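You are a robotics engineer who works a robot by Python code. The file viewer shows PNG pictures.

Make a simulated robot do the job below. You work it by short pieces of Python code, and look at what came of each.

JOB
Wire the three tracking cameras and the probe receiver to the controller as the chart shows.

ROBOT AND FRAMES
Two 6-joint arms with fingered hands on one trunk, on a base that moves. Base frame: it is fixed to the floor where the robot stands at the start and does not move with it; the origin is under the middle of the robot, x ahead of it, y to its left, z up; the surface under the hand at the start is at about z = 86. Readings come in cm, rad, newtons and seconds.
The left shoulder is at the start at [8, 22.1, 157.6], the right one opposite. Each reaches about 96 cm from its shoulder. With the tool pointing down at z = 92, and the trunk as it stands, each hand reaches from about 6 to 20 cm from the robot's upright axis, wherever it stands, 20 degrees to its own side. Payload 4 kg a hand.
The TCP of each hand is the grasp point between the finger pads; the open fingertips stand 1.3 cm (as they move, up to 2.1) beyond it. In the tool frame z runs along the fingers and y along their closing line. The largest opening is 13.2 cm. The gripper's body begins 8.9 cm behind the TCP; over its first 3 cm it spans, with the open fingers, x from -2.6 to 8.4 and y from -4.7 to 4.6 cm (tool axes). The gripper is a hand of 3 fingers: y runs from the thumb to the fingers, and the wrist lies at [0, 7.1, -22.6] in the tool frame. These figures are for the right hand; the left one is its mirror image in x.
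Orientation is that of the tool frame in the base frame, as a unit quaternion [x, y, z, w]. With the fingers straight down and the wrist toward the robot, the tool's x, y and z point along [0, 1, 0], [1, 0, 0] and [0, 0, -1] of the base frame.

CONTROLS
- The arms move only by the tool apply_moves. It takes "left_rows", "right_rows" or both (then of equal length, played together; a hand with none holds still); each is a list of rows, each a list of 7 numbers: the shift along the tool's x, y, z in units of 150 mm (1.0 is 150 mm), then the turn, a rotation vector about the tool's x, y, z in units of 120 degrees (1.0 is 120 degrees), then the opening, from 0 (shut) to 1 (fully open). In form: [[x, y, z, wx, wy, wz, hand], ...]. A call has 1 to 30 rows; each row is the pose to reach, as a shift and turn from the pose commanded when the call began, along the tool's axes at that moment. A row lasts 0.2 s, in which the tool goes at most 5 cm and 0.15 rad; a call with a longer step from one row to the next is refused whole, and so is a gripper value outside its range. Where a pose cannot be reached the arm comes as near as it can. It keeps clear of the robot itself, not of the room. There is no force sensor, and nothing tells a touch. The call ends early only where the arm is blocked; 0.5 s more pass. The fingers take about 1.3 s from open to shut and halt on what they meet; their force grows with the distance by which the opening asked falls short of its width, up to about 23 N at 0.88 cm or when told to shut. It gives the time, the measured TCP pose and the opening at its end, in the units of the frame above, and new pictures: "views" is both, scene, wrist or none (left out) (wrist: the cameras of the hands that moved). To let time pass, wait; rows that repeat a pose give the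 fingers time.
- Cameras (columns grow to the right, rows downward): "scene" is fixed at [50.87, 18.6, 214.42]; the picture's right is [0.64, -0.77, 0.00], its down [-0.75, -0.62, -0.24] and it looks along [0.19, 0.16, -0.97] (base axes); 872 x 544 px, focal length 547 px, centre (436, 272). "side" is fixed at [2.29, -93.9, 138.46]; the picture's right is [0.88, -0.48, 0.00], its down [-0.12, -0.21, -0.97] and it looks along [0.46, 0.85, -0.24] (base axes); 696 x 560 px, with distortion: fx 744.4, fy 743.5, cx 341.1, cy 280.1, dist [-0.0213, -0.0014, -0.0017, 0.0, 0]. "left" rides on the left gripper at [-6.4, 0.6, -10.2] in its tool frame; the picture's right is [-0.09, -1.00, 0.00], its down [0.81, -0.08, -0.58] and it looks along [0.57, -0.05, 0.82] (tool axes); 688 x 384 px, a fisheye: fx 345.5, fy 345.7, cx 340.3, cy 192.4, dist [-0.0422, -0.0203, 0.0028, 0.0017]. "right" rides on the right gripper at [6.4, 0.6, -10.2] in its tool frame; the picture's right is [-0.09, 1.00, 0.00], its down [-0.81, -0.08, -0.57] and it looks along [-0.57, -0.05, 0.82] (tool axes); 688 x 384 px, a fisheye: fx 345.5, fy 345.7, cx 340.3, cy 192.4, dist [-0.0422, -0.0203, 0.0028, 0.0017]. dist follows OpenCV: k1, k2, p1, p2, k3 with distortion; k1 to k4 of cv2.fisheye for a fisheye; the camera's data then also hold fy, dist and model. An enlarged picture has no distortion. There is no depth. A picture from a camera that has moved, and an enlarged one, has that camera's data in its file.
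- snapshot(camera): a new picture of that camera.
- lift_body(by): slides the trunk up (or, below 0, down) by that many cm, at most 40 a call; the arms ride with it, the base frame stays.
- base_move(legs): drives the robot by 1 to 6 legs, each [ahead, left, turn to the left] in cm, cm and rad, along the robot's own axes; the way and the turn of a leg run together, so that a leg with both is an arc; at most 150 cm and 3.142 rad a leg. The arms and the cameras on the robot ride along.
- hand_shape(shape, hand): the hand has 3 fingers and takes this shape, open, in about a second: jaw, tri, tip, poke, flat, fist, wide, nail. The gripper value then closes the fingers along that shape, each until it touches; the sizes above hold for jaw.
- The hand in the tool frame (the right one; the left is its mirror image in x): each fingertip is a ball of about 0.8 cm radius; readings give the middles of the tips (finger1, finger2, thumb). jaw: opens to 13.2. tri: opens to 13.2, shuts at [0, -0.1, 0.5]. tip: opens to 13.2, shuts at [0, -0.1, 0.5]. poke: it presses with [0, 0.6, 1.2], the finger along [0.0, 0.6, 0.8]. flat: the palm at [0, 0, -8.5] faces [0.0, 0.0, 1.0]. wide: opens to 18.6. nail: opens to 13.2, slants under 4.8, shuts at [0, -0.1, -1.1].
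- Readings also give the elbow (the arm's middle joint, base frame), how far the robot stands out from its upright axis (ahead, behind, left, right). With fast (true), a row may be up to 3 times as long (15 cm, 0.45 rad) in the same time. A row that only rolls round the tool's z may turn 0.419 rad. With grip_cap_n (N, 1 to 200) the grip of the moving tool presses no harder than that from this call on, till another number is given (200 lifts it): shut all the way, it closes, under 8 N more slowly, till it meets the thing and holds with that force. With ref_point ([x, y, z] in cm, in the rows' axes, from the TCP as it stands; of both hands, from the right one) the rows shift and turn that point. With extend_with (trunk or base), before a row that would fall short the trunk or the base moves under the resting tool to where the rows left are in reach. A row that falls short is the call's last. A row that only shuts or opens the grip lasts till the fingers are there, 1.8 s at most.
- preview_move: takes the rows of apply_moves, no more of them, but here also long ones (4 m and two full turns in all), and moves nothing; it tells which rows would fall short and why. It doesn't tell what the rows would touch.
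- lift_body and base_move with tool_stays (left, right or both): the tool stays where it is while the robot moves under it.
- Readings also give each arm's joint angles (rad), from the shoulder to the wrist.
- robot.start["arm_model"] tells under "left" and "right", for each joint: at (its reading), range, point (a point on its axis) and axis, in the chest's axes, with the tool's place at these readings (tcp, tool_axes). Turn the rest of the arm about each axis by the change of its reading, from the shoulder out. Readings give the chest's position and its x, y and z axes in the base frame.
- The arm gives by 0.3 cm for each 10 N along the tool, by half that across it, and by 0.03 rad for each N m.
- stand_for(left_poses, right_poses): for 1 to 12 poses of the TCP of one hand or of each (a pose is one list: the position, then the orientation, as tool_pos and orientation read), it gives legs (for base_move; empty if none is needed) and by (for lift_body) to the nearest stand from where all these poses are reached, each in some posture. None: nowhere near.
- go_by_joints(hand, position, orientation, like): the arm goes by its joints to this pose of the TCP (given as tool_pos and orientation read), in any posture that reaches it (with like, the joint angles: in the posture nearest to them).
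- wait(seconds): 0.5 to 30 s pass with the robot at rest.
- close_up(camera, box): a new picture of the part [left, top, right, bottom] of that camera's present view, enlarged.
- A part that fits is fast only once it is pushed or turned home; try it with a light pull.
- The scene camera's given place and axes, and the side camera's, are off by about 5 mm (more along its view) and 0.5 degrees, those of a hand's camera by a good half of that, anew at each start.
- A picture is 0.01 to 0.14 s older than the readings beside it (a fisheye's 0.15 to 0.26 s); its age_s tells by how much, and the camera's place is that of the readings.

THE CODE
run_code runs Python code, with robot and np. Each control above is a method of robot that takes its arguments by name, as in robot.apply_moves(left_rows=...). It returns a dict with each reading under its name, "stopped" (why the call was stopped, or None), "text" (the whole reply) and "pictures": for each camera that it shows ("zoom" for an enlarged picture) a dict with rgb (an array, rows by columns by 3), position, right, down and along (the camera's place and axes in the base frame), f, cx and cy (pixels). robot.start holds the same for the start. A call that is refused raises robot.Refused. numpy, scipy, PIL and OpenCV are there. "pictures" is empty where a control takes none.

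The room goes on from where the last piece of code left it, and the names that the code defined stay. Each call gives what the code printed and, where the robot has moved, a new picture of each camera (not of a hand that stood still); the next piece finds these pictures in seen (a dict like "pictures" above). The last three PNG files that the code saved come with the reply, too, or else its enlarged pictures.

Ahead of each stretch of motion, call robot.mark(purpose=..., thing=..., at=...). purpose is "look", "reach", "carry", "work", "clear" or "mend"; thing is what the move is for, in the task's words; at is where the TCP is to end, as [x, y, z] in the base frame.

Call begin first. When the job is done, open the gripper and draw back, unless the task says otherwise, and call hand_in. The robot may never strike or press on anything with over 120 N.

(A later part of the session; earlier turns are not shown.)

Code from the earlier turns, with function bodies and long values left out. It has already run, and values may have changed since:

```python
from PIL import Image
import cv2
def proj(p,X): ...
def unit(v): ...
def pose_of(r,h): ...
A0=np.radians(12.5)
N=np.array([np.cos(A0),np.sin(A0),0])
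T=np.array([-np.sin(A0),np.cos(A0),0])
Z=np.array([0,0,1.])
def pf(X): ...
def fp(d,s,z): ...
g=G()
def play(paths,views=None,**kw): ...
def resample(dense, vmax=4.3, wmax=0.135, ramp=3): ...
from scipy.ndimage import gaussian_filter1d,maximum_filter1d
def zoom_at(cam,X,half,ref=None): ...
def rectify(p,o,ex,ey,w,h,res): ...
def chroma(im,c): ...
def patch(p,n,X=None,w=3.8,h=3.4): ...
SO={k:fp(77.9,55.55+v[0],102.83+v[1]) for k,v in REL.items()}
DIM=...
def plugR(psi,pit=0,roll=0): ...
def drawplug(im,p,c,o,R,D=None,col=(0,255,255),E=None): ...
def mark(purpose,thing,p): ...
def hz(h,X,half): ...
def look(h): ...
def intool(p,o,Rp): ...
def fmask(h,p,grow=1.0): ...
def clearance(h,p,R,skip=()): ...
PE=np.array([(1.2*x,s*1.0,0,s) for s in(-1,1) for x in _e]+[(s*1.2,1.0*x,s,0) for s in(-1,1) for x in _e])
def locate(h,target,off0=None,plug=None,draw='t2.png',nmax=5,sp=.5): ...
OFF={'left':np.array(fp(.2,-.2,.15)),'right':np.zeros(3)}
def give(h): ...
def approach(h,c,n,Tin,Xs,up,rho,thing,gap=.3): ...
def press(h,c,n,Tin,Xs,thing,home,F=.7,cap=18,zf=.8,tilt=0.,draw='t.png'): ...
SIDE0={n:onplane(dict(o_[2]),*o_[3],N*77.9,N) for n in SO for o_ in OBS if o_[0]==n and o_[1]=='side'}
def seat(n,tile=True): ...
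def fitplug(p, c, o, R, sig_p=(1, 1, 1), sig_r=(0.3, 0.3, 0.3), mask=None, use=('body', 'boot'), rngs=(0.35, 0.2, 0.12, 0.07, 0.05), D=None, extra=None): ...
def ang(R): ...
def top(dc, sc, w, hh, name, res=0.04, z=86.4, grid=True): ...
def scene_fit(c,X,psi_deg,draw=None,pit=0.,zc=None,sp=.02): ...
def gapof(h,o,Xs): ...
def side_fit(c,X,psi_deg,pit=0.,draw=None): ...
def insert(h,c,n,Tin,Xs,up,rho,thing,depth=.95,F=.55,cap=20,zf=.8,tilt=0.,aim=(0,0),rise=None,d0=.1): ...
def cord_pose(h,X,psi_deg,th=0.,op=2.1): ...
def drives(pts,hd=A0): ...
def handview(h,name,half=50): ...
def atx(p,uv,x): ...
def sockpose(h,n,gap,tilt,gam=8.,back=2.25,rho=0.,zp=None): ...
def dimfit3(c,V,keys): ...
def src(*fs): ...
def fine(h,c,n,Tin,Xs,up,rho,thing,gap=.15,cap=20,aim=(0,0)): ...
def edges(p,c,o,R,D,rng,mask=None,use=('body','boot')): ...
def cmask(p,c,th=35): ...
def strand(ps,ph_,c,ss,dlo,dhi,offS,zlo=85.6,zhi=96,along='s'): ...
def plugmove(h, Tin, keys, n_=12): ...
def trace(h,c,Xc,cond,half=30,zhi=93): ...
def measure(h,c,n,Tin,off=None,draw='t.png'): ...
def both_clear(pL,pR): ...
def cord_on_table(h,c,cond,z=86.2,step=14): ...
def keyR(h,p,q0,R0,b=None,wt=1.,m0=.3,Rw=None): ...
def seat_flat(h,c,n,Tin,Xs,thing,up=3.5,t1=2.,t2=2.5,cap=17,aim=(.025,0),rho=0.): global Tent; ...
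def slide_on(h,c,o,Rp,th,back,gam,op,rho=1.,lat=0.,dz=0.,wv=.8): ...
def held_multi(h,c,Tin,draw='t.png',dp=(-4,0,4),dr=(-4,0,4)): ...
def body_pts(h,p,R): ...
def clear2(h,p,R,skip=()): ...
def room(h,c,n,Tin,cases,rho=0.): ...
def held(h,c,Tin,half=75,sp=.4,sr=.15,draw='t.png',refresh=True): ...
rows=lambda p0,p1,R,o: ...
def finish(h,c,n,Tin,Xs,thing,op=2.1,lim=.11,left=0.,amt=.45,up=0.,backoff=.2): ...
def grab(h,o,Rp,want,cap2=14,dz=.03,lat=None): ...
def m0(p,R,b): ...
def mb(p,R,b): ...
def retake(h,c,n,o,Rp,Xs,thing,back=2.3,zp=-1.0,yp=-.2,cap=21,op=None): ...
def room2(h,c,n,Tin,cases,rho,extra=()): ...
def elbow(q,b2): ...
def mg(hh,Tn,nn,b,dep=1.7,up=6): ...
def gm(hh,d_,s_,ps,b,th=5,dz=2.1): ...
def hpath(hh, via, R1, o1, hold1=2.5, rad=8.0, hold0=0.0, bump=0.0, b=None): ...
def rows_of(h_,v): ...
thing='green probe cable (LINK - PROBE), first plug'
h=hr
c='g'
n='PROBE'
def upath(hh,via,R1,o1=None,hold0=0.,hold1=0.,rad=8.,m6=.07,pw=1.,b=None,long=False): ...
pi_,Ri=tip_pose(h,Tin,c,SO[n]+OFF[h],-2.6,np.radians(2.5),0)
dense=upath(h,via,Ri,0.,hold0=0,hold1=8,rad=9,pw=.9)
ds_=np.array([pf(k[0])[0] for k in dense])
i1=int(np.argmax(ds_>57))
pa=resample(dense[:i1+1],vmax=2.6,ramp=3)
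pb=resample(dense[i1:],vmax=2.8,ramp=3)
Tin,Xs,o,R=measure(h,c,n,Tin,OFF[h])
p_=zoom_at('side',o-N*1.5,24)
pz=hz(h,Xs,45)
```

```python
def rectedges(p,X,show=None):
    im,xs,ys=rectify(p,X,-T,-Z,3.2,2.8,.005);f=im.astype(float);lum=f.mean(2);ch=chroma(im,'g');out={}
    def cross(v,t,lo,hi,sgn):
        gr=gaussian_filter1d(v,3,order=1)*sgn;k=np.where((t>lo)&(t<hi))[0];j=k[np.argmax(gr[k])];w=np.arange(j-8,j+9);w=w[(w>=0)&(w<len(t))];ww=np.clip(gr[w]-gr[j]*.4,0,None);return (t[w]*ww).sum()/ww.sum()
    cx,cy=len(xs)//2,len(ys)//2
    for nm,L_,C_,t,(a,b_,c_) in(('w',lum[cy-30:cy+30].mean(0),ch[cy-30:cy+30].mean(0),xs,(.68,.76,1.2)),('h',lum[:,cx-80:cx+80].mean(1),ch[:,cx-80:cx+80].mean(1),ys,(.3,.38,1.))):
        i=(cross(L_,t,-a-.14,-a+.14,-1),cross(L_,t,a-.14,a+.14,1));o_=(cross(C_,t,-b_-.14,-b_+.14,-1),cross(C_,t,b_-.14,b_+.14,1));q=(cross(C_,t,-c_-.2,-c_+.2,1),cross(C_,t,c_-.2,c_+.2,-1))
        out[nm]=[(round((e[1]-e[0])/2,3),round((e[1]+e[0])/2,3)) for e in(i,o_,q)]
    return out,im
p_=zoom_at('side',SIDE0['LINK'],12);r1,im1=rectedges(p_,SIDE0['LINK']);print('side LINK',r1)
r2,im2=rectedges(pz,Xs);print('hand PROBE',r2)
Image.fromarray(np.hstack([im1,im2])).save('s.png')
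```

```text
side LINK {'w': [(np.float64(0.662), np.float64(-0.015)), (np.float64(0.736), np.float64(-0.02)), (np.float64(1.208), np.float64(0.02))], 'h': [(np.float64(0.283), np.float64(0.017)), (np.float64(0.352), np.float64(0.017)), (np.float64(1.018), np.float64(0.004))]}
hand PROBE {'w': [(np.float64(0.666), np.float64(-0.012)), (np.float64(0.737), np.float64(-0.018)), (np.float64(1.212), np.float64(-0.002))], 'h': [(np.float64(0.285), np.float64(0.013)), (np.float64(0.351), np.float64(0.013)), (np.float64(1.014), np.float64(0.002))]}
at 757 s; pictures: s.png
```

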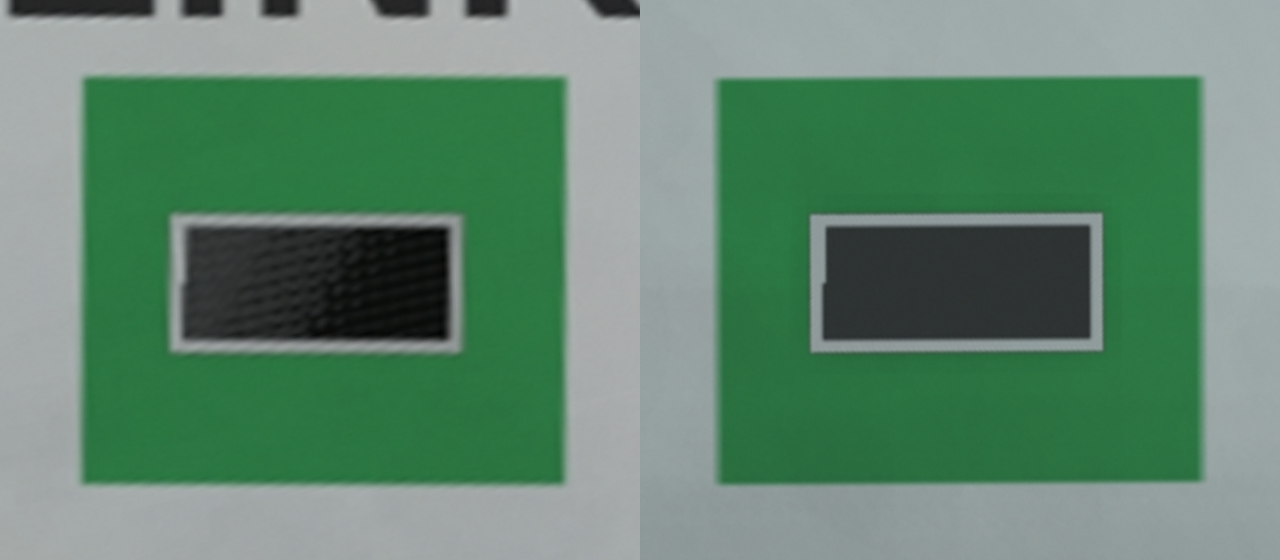

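```python
def sidecheck(n,o,R,Xs,name='s2.png',half=13):
    os0=SIDE0[n]+(o-Xs);p_=zoom_at('side',os0-R[:,0]*1.2,half);ry=unit(o-g.last[h]['position']);rs=unit(os0-p_['position']);e1=unit(ry-rs*(ry@rs));e2=np.cross(rs,e1)
    f=p_['rgb'].astype(float);blue=cv2.dilate(((f[...,2]>f[...,1]+4)&(f[...,2]>f[...,0]+8)).astype(np.uint8),np.ones((13,13),np.uint8))>0
    ex=lambda o_,R_:np.r_[(o_-os0)@rs/.003]
    o2,R2,inf=fitplug(p_,'g',os0,R,sig_p=(.3,.3,.3),sig_r=(.01,.01,.01),mask=blue,extra=ex,rngs=(.15,.1,.06,.04))
    d_=o2-os0;print('side - hand',pf(d_).round(3),'as depth along hand ray %.3f, across %.3f'%((d_@e1)/(ry@e1),d_@e2),inf['n'],inf['med'],pf(e1).round(2),pf(e2).round(2))
    im=drawplug(drawplug(p_['rgb'].copy(),p_,'g',os0,R,col=(255,0,0)),p_,'g',o2,R2);Image.fromarray(np.hstack([p_['rgb'],im])).save(name)
sidecheck(n,o,R,Xs)
```

```text
side - hand [-0.018  0.052  0.058] as depth along hand ray -0.200, across -0.006 72 0.21 [ 0.28 -0.68 -0.68] [-0.68  0.36 -0.64]
at 757 s; pictures: s2.png
```

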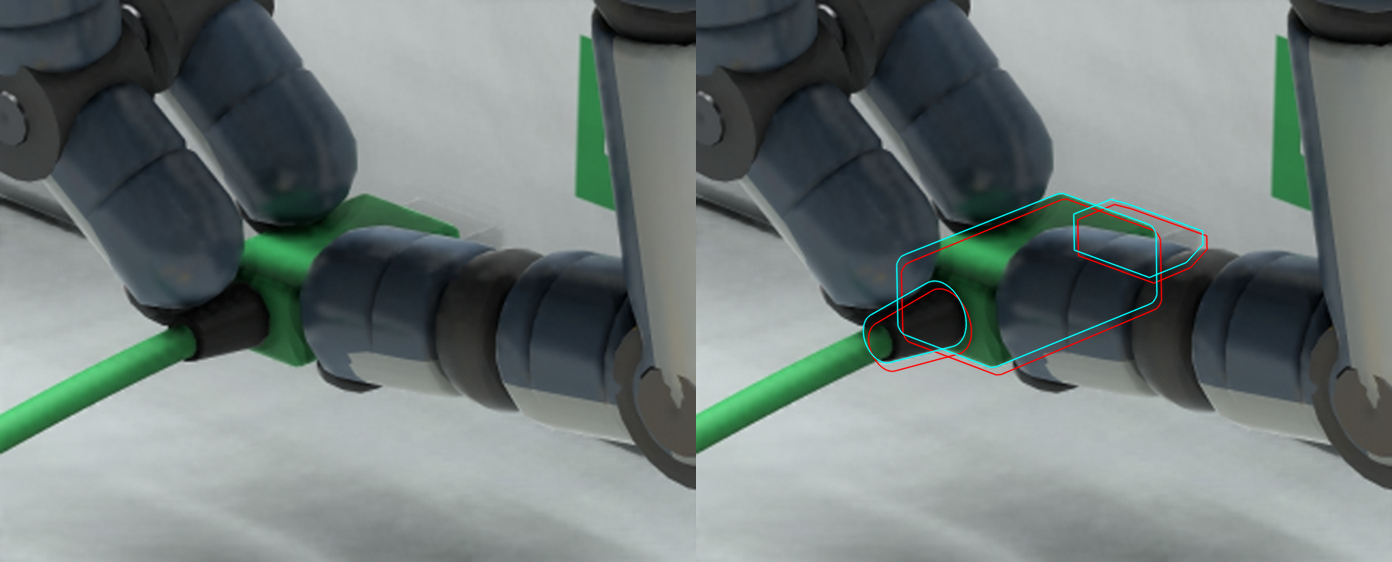

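```python
OFF[h]=Xs-SO[n];g.useplugged=False;g.bias,g.bsd=.016,.004
Tin,Xs,o,R=approach(h,c,n,Tin,Xs,2.5,0,thing,gap=.28)
sidecheck(n,o,R,Xs)
```

```text
right t 758.3 at [74.97 -5.56 89.38] err [-0.01  0.1  -0.26] rot [-0.003 -0.002  0.002] open 0.84
plug [77.02 -6.03 89.99] [0.4 2.7 0.4] n 103 0.17 | in tool [-2.06 -0.11 -0.55] theta 4.2 yaw-to-thumb 176.3 roll -27.7
socket PROBE [78.116 -6.065 90.128] off [ 0.216 -0.365  0.318] rot [-0.002 -0.     0.005] bias 0.016 [('PROBE', 39)] med 0.26 [0.04  0.026 0.033]
socket - tip (ahead,left,up) [ 0.197 -0.042  0.095]
side - hand [-0.01   0.014  0.006] as depth along hand ray -0.040, across 0.009 68 0.29 [ 0.24 -0.66 -0.71] [-0.68  0.4  -0.61]
at 758 s; pictures: scene, right, side, t.png, s2.png
```

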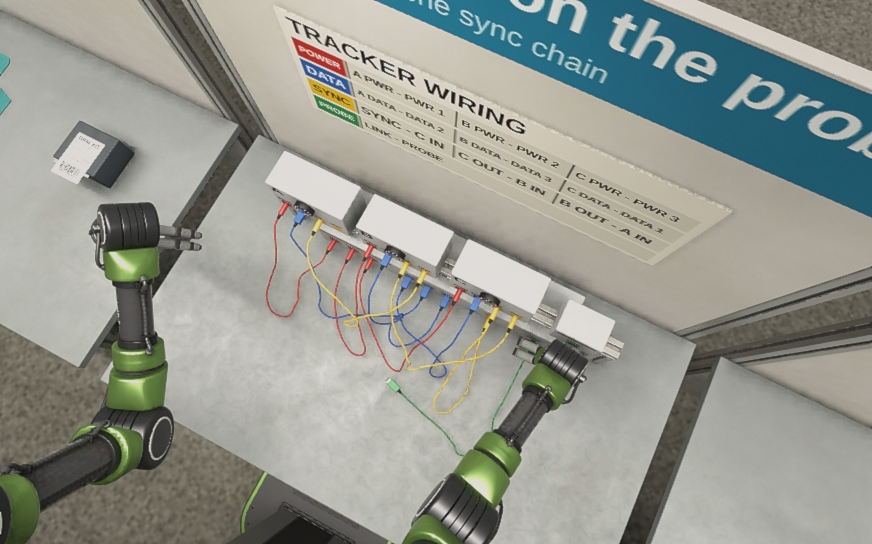

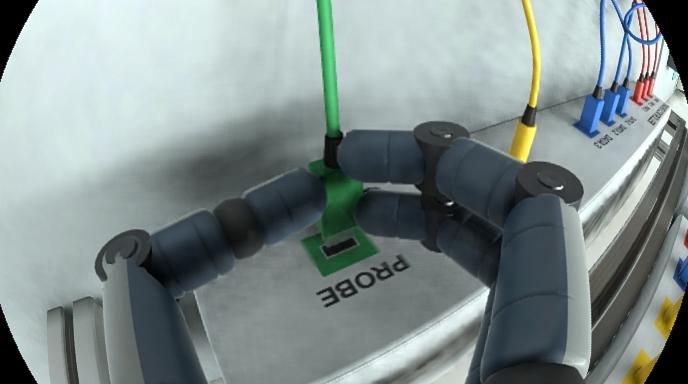

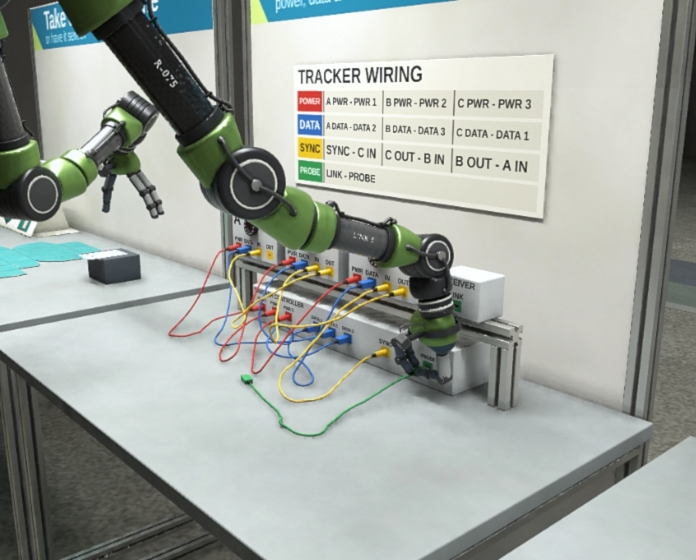

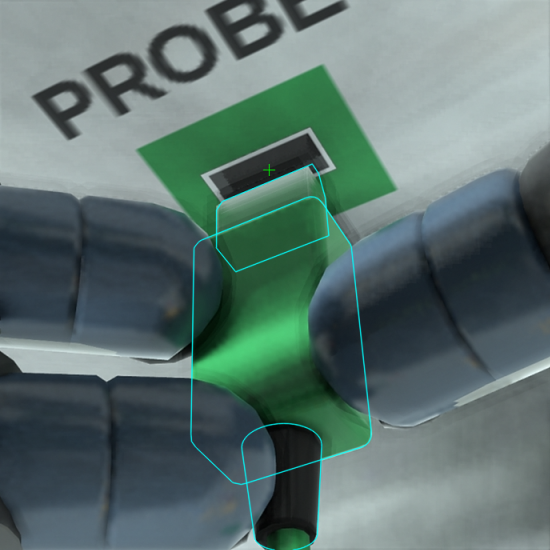

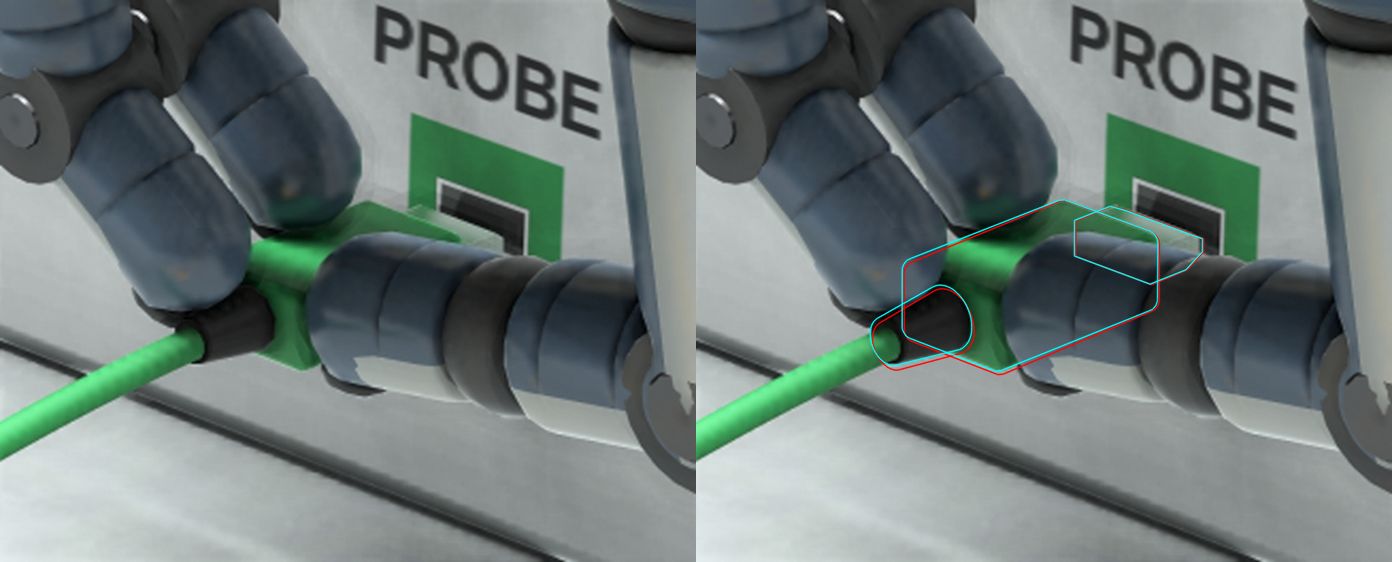

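```python
Tent=Tin;g.nopin=True
Tin,Xs,o,R=insert(h,c,n,Tin,Xs,2.5,0,thing,depth=.62,F=.45,cap=17,tilt=1.5,aim=(0.005,-.01))
p_=zoom_at('side',SIDE0[n]-N*1.6,13);Image.fromarray(p_['rgb']).save('s2.png')
```

```text
right t 760.1 at [75.7  -5.71 89.75] err [-0.58  0.01 -0.27] rot [-0.006  0.01   0.001] open 0.83
[[1.13, 1.02, -1.21], [-1.19, 1.31, -1.04], [-0.04, -1.23, -1.37]]
socket PROBE [80.161 -5.485 88.731] off [ 2.261  0.215 -1.079] rot [-0.001  0.     0.004] bias 0.016 [('PROBE', 28)] med 0.39 [0.123 0.066 0.098]
plug [77.5   -5.545 88.854] [ 0.1 -2.5 -0.2] 24 1.04 in tool [-1.72 -0.36  0.99] socket-face [ 2.662  0.06  -0.123]
gap on the axis 2.540
at 760 s; pictures: scene, right, side, t.png, s2.png
```

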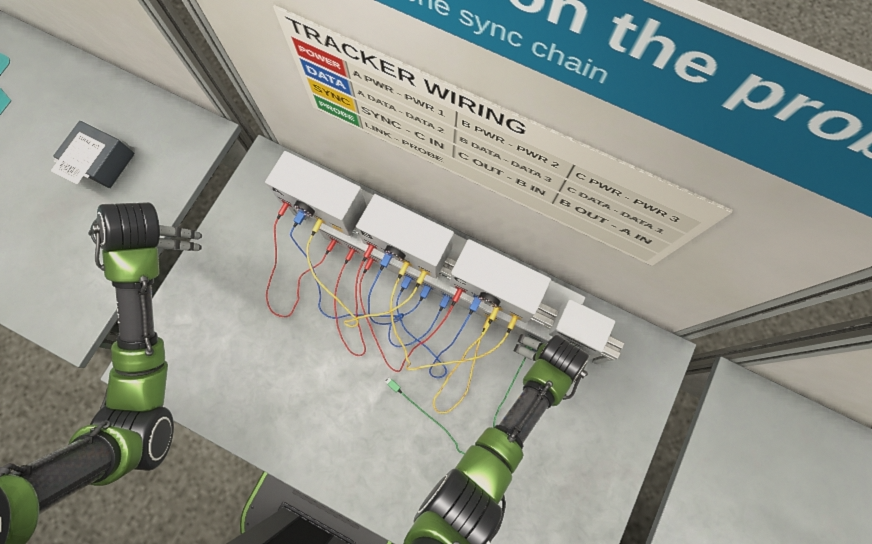

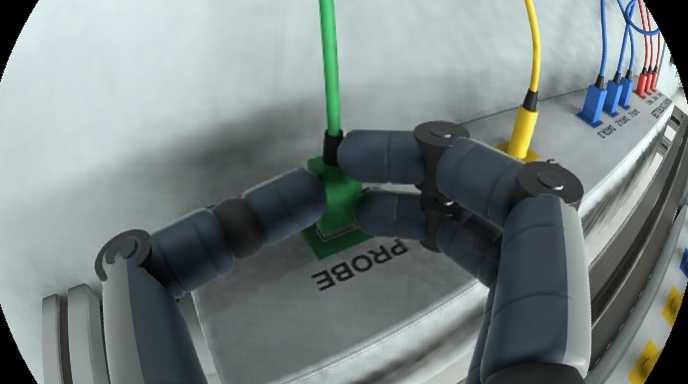

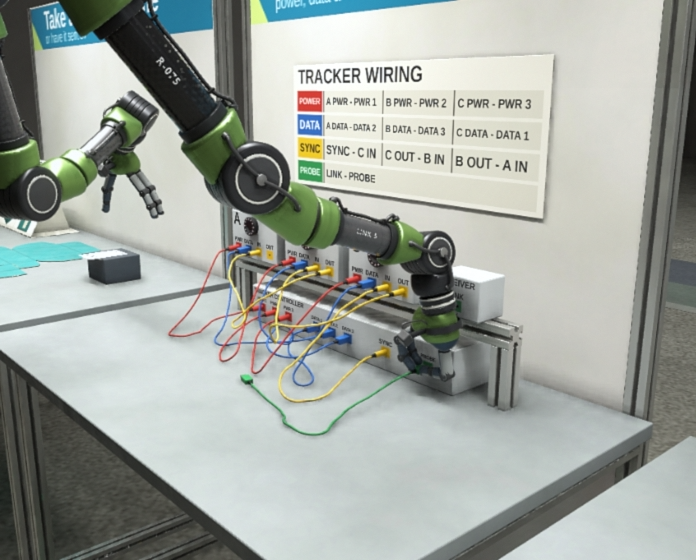

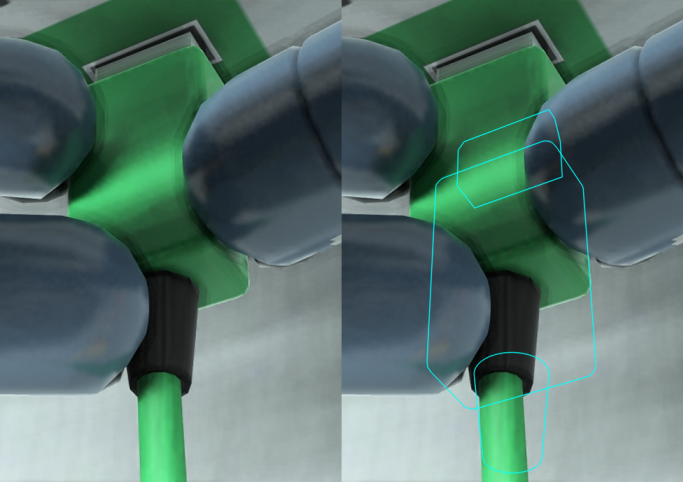

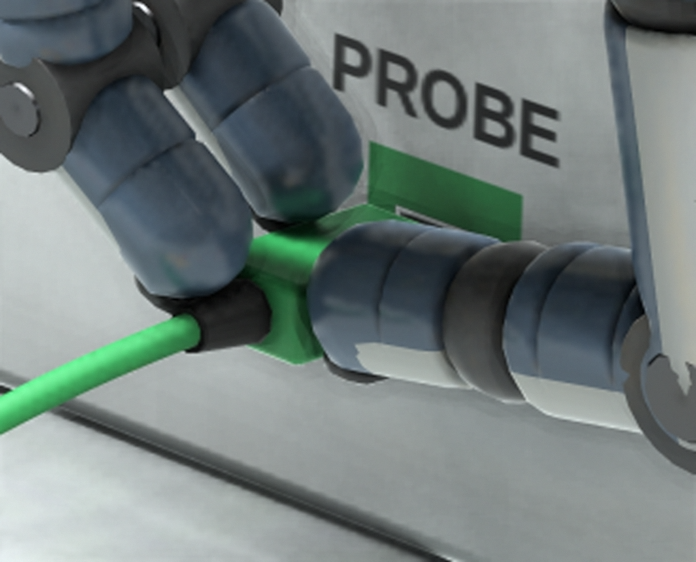

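```python
def sidegap(n,gp0=.3,name='s2.png',half=13,pit=0.):
    X=SIDE0[n];p_=zoom_at('side',X-N*1.6,half);f=p_['rgb'].astype(float)
    blue=cv2.dilate(((f[...,2]>f[...,1]+3)&(f[...,2]>f[...,0]+8)).astype(np.uint8),np.ones((11,11),np.uint8))>0
    ex=lambda o_,R_:np.r_[(o_+R_[:,0]*((X-o_)@N+.3)-X)@T/.02,(o_+R_[:,0]*((X-o_)@N+.3)-X)[2]/.02]
    fits=[fitplug(p_,'g',X-N*x,plugR(A0,pit),sig_p=(.3,.3,.3),sig_r=(.02,.05,.015),mask=blue,extra=ex,rngs=(.15,.1,.06,.04)) for x in(gp0-.15,gp0,gp0+.15)]
    o2,R2,inf=min(fits,key=lambda f_:(f_[2]['med']+.1)/f_[2]['n'])
    print('side: socket - face',pf(X-o2).round(3),ang(R2),inf['n'],inf['med'])
    Image.fromarray(np.hstack([p_['rgb'],drawplug(p_['rgb'].copy(),p_,'g',o2,R2)])).save(name);return (X-o2)@N
_measure1=measure
def measure(h,c,n,Tin,off=None,draw='t.png'):
    if not(g.nopin and c=='g'): return _measure1(h,c,n,Tin,off,draw)
    look(h);t,Rt=g.last[h]['_tool'];o=t+Rt@Tin[0];Rp=Rt@Tin[1];pz=hz(h,o-Rp[:,0]*1.2,75);mk=fmask(h,pz)
    fits=[fitplug(pz,c,o-Rp[:,0]*x,Rp,sig_p=(.12,)*3,sig_r=(.04,.04,.04),mask=mk,rngs=(.14,.1,.07,.05)) for x in(0,.12)]
    o,Rp,inf=min(fits,key=lambda f_:(f_[2]['med']+.1)/f_[2]['n'])
    up=g.useplugged;g.useplugged=True;Xs=locate(h,n,off0=OFF[h],plug=(c,o,Rp),draw=None,sp=.12);g.useplugged=up
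    Tn=intool(pz,o,Rp);print('plug',pf(o).round(3),ang(Rp),inf['n'],inf['med'],'in tool',Tn[0].round(2),'socket-face',pf(Xs-o).round(3))
    if draw:
        pz=hz(h,o-Rp[:,0]*.9,70);im=drawplug(pz['rgb'].copy(),pz,c,o,Rp);cv2.drawMarker(im,tuple(int(round(a)) for a in proj(pz,Xs)),(0,255,0),cv2.MARKER_CROSS,14,1)
        Image.fromarray(cv2.resize(np.hstack([pz['rgb'][::-1,::-1][:,100:-100],im[::-1,::-1][:,100:-100]]),None,fx=.7,fy=.7,interpolation=cv2.INTER_AREA)).save(draw)
    return Tn,Xs,o,Rp
OFF[h]=fp(.216,-.365,.318)
Tin,Xs,o,R=measure(h,c,n,Tent);gapof(h,o,Xs);sidegap(n,.4);print(g.free)
```

```text
socket PROBE [78.224 -6.163 90.262] off [ 0.324 -0.463  0.452] rot [ 0.021 -0.007  0.04 ] bias -0.140 [('PROBE', 23), ('SYNC', 16), ('DATA3', 6)] med 0.27 [0.234 0.15  0.208]
plug [77.569 -6.036 90.222] [-0.   0.5  0.5] 81 0.18 in tool [-1.97 -0.18 -0.43] socket-face [ 0.655 -0.128  0.04 ]
gap on the axis 0.701
side: socket - face [ 0.515 -0.003 -0.016] [-0.1 -0.9  0.3] 58 0.24
(array([75.244, 10.868, 89.742]), 0.62)
at 760 s; pictures: t.png, s2.png
```

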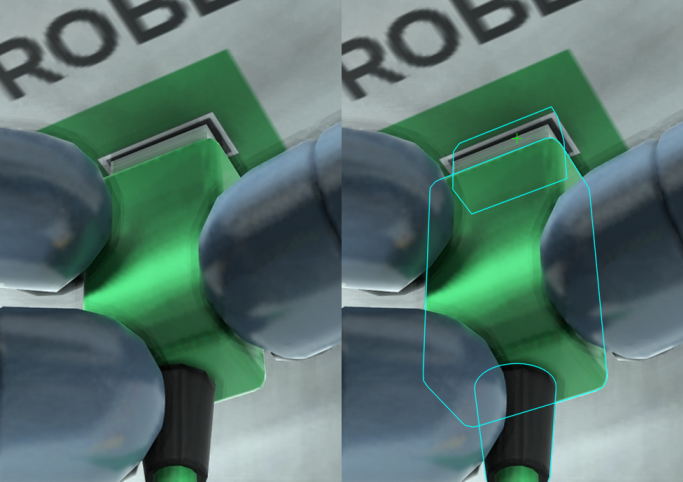

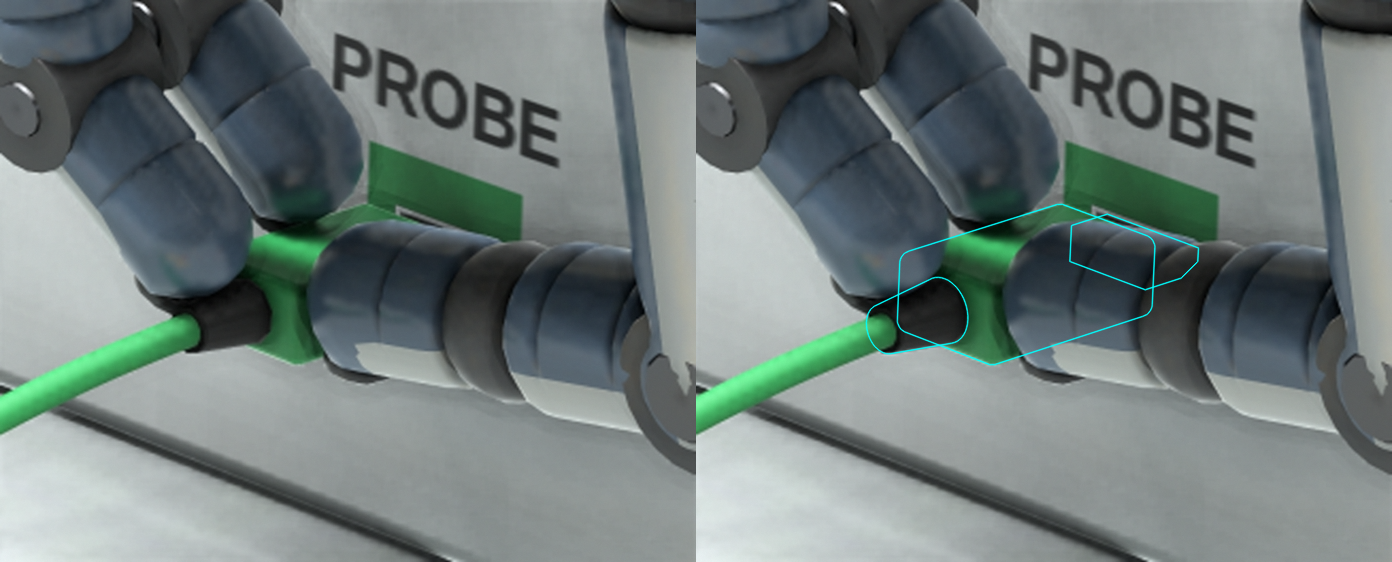

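```python
g.gp=.5
def measure(h,c,n,Tin,off=None,draw='t.png'):
    if not(g.nopin and c=='g'): return _measure1(h,c,n,Tin,off,draw)
    look(h);t,Rt=g.last[h]['_tool'];o=t+Rt@Tin[0];Rp=Rt@Tin[1];pz=hz(h,o-Rp[:,0]*1.2,75);mk=fmask(h,pz)
    fits=[fitplug(pz,c,o-Rp[:,0]*x,Rp,sig_p=(.12,)*3,sig_r=(.04,.04,.04),mask=mk,rngs=(.14,.1,.07,.05)) for x in(0,.12)]
    o,Rp,inf=min(fits,key=lambda f_:(f_[2]['med']+.1)/f_[2]['n'])
    g.gp=sidegap(n,float(np.clip((SO[n]+OFF[h]-o)@N,.05,.9)));Xs=o+N*g.gp
    Tn=intool(pz,o,Rp);print('plug',pf(o).round(3),ang(Rp),inf['n'],inf['med'],'in tool',Tn[0].round(2),'gap by readings %.2f'%((SO[n]+OFF[h]-o)@N))
    if draw:
        pz=hz(h,o-Rp[:,0]*.9,70);im=drawplug(pz['rgb'].copy(),pz,c,o,Rp)
        Image.fromarray(cv2.resize(np.hstack([pz['rgb'][::-1,::-1][:,100:-100],im[::-1,::-1][:,100:-100]]),None,fx=.7,fy=.7,interpolation=cv2.INTER_AREA)).save(draw)
    return Tn,Xs,o,Rp
Tin,Xs,o,R=press(h,c,n,Tin,Xs,thing,DIM[c]['pl']+.3,F=.9,cap=21,tilt=2.5)
p,Rt=pose_of(g.r,h);print(clearance(h,p-OFF[h],Rt))
```

```text
right t 761.7 at [76.3  -5.61 89.89] err [-1.02  0.16 -0.42] rot [-0.     0.014  0.001] open 0.79
[[1.13, 1.02, -1.21], [-1.25, 1.34, -0.98], [0.03, -1.0, -1.38]]
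side: socket - face [-0.001 -0.006 -0.01 ] [-0.3 -0.6  0.7] 63 0.26
plug [78.041 -5.913 90.177] [0.2 0.  0.9] 82 0.28 in tool [-1.91 -0.23 -0.3 ] gap by readings 0.07
{'dev': 0.12, 'lens': 11.3, 'plugs': 5.69, 'table': 3.1}
at 762 s; pictures: scene, right, side, s2.png, t.png
```

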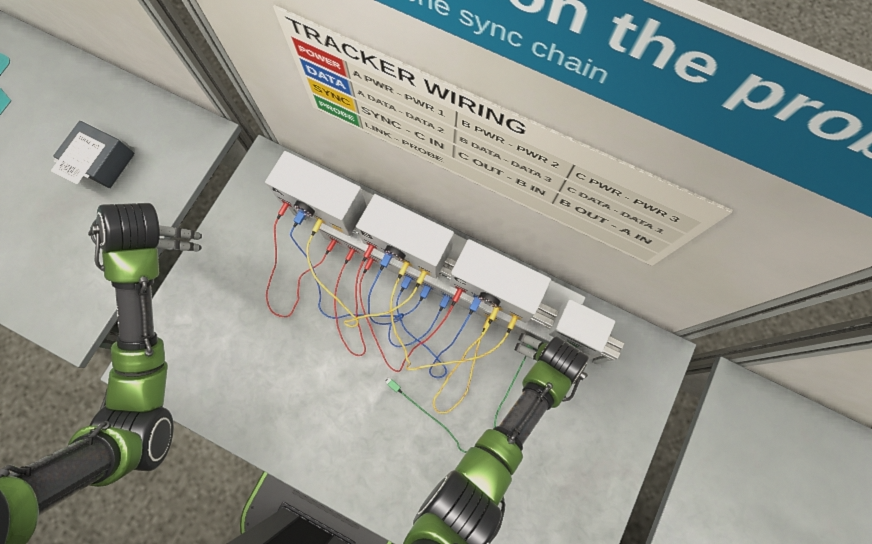

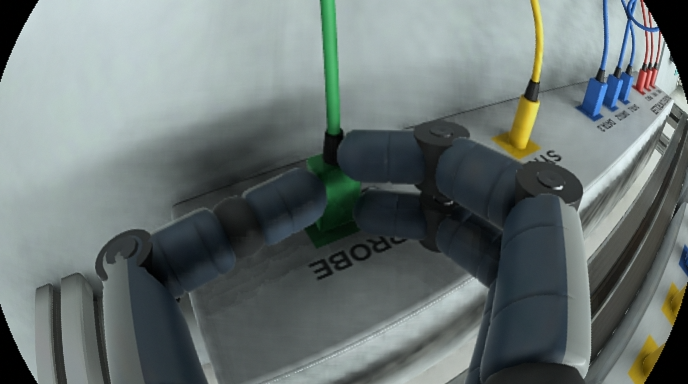

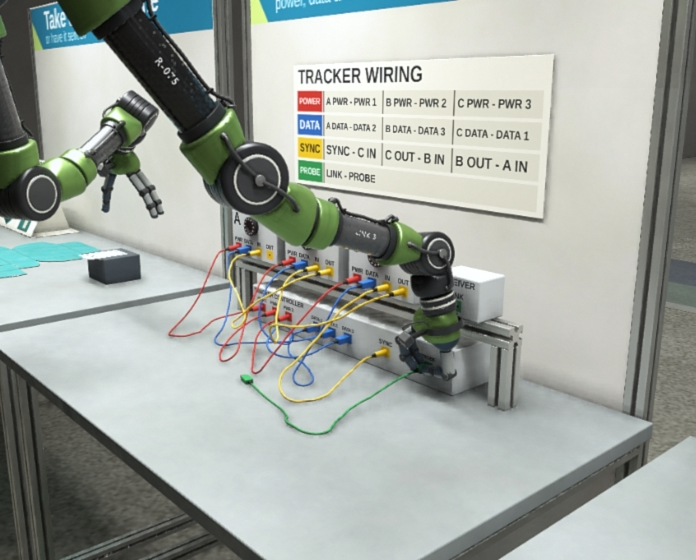

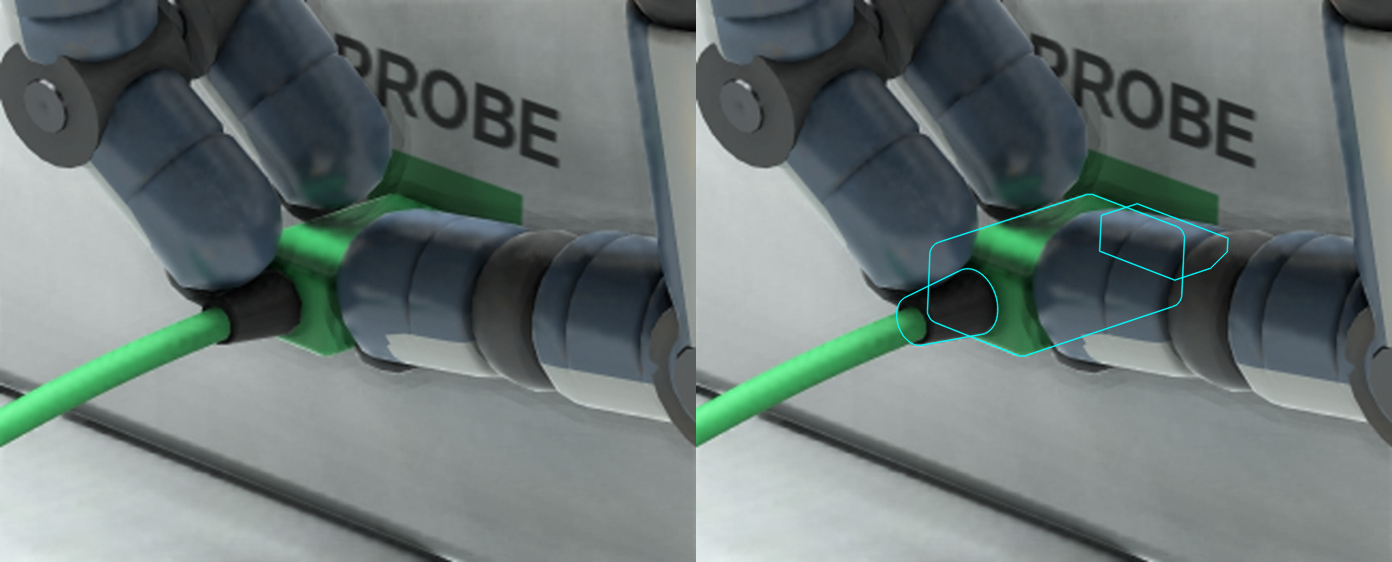

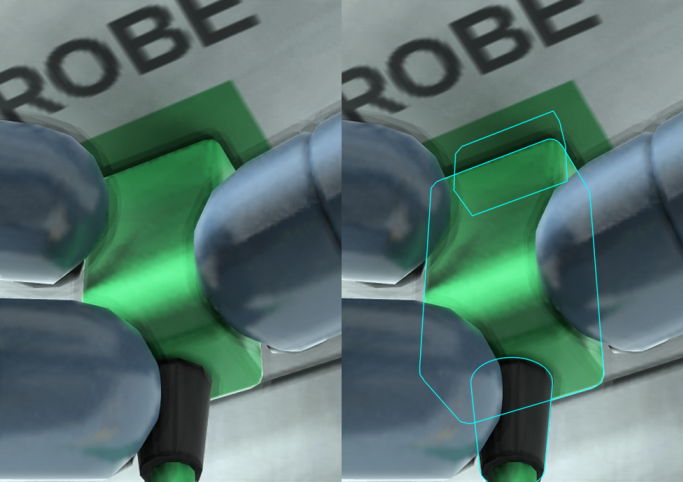

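```python
Tin,Xs,o,R=finish(h,c,n,Tin,Xs,thing,op=2.6,lim=.11,amt=.45)
```

```text
right t 762.8 at [76.08 -5.69 89.61] err [ 0.35 -0.06  0.16] rot [-0.002 -0.004 -0.002] open 0.78
side: socket - face [ 0.048 -0.005  0.023] [-0.8  4.1  0.5] 76 0.27
plug [77.87  -6.091 90.135] [-0.1  3.1  1. ] 77 0.22 in tool [-1.93 -0.2  -0.4 ] gap by readings 0.25
gap on the axis 0.048
right t 764.5 at [75.84 -5.65 89.52] err [-0.04  0.02 -0.16] rot [-0.004  0.001  0.003] open 2.64
side: socket - face [ 0.077 -0.009  0.015] [-0.7  3.1 -0.4] 137 0.35
plug [77.938 -6.024 90.233] [-0.6  3.6 -0.3] 183 0.17 in tool [-2.19 -0.28 -0.37] gap by readings 0.18
gap on the axis 0.077
['PWR1', 'APWR', 'SYNC', 'CIN', 'DATA1', 'CDATA', 'DATA2', 'ADATA', 'DATA3', 'BDATA', 'PWR3', 'CPWR', 'PWR2', 'BPWR', 'BIN', 'COUT', 'BOUT', 'AIN', 'PROBE']
at 765 s; pictures: scene, right, side, s2.png, t.png
```

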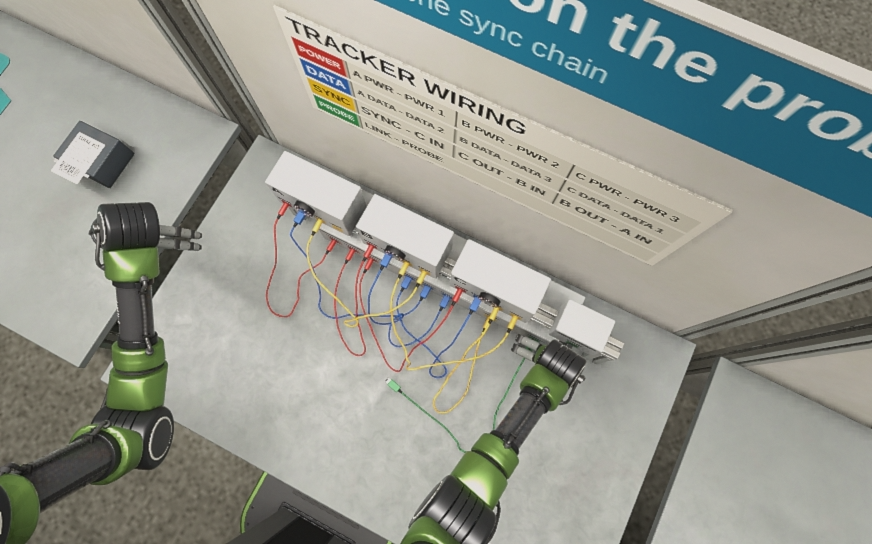

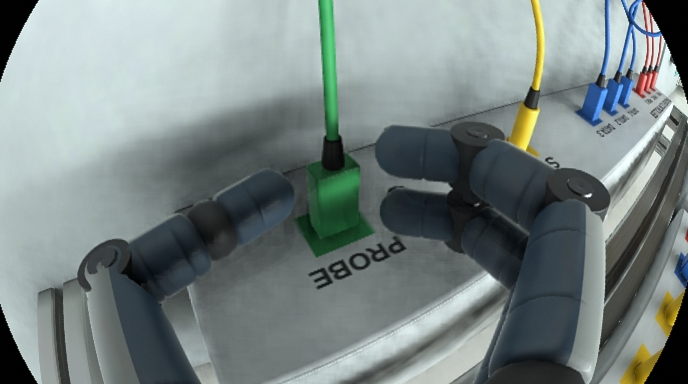

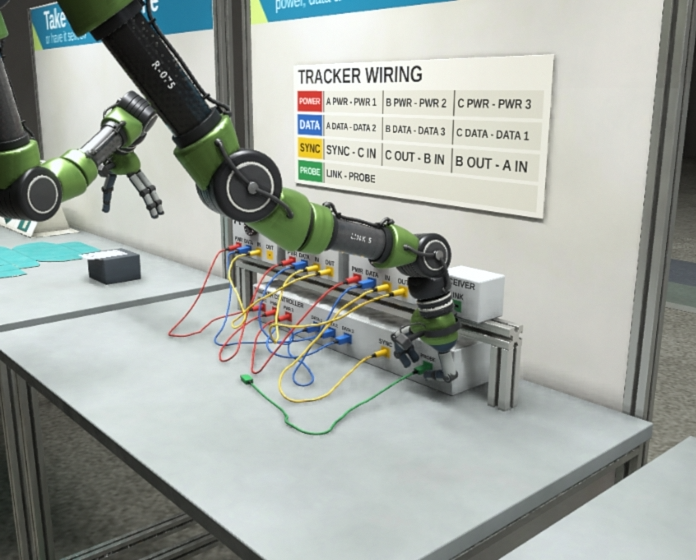

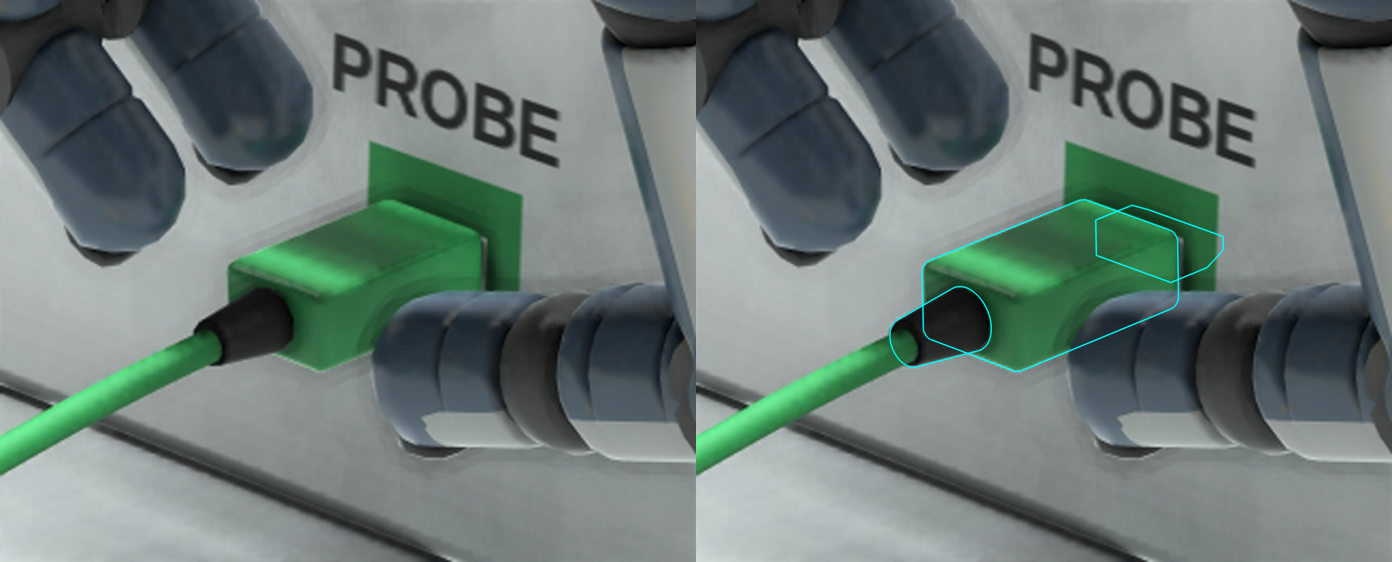

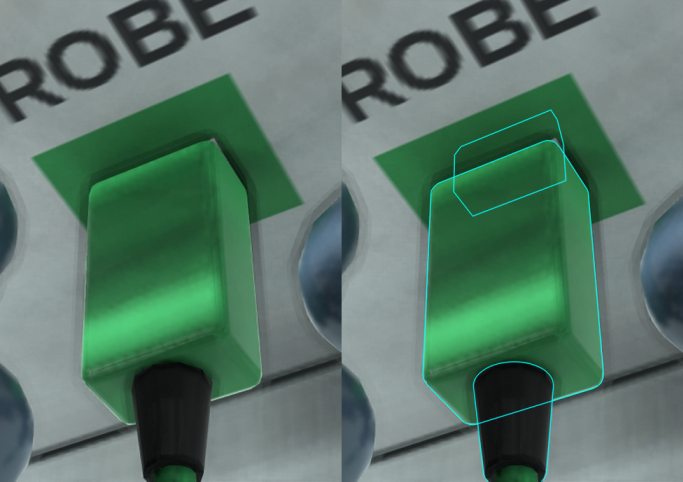

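```python
g.nopin=True
ims=[seat(k) for k in('DATA3','DATA2','DATA1','SYNC','PROBE','CDATA')]
Image.fromarray(np.vstack([np.hstack(ims[:3]),np.hstack(ims[3:])])).save('s2.png')
g.useplugged=False;g.bias,g.bsd=.016,.002
out=_measure1(h,c,n,Tin,OFF[h],draw='t.png');gapof(h,out[2],out[1]);g.nopin=False
```

```text
DATA3 gap 0.000 [-0.6  1.5  0.7] 172 0.19
DATA2 gap 0.061 [-1.5  0.8 -0.3] 129 0.31
DATA1 gap 0.045 [-1.7  1.3  0.4] 128 0.34
SYNC gap -0.052 [-0.1  0.8  0. ] 142 0.27
PROBE gap 0.084 [-0.8  3.2 -0.5] 138 0.3
CDATA gap 0.093 [-2.2  2.   0.1] 171 0.23
socket PROBE [77.986 -6.049 90.255] off [ 0.086 -0.349  0.445] rot [-0.004  0.001  0.002] bias 0.016 [('PROBE', 25)] med 0.32 [0.047 0.04  0.038]
plug [77.935 -6.025 90.241] [-0.7  3.7 -0.4] 183 0.19 in tool [-2.19 -0.27 -0.38] socket-face [ 0.051 -0.023  0.014]
gap on the axis 0.070
at 765 s; pictures: s2.png, t.png
```

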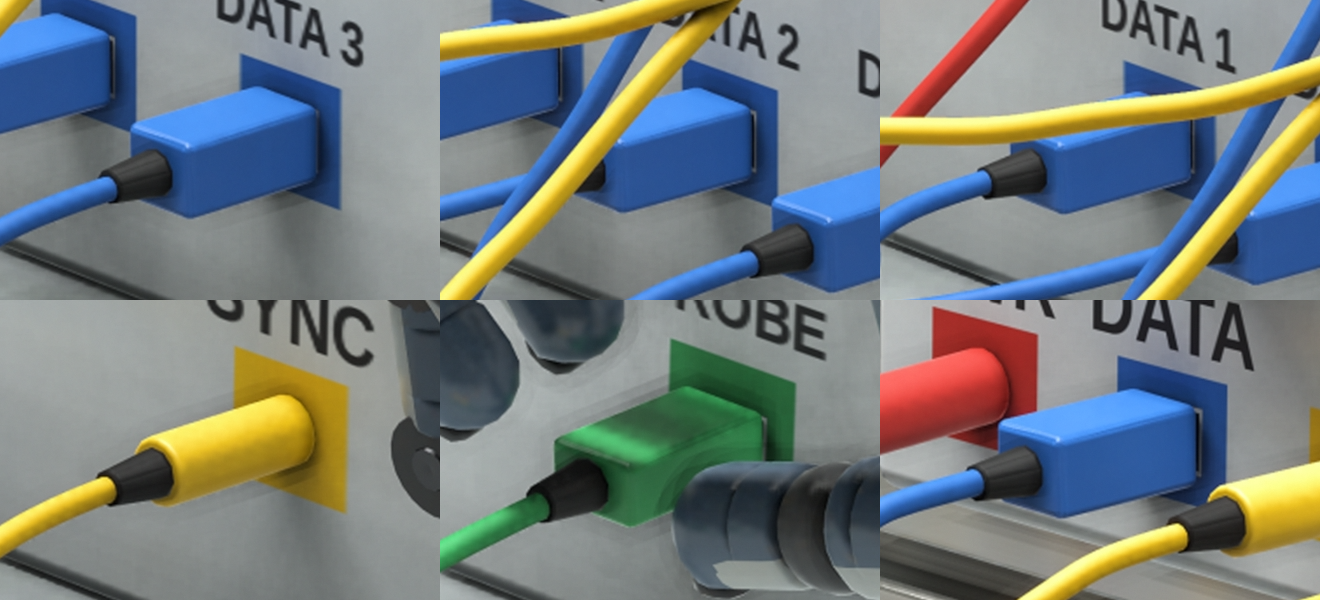

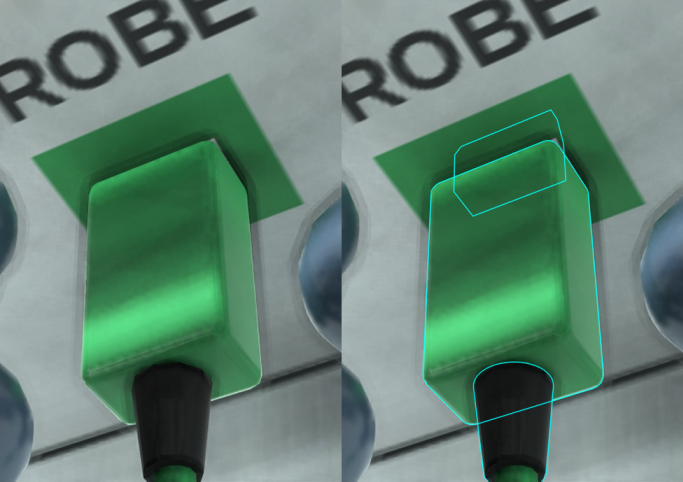

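```python
top(56,14,26,22,'s.png',res=.03)
oG,RG=scene_fit('g',fp(54.3,17.6,86.4),68,draw=None)
oG2,RG2=side_fit('g',fp(54.3,17.6,86.4),68,draw=None)
p_=zoom_at('side',fp(57,16,89),45);Image.fromarray(p_['rgb']).save('s2.png')
```

```text
scene plug [54.87 19.18 86.5 ] [77.1  0.4  0. ] 170 0.25
side plug [55.16 19.44 86.47] [76.7 -0.1  0.3] 136 0.44
at 765 s; pictures: s.png, s2.png
```

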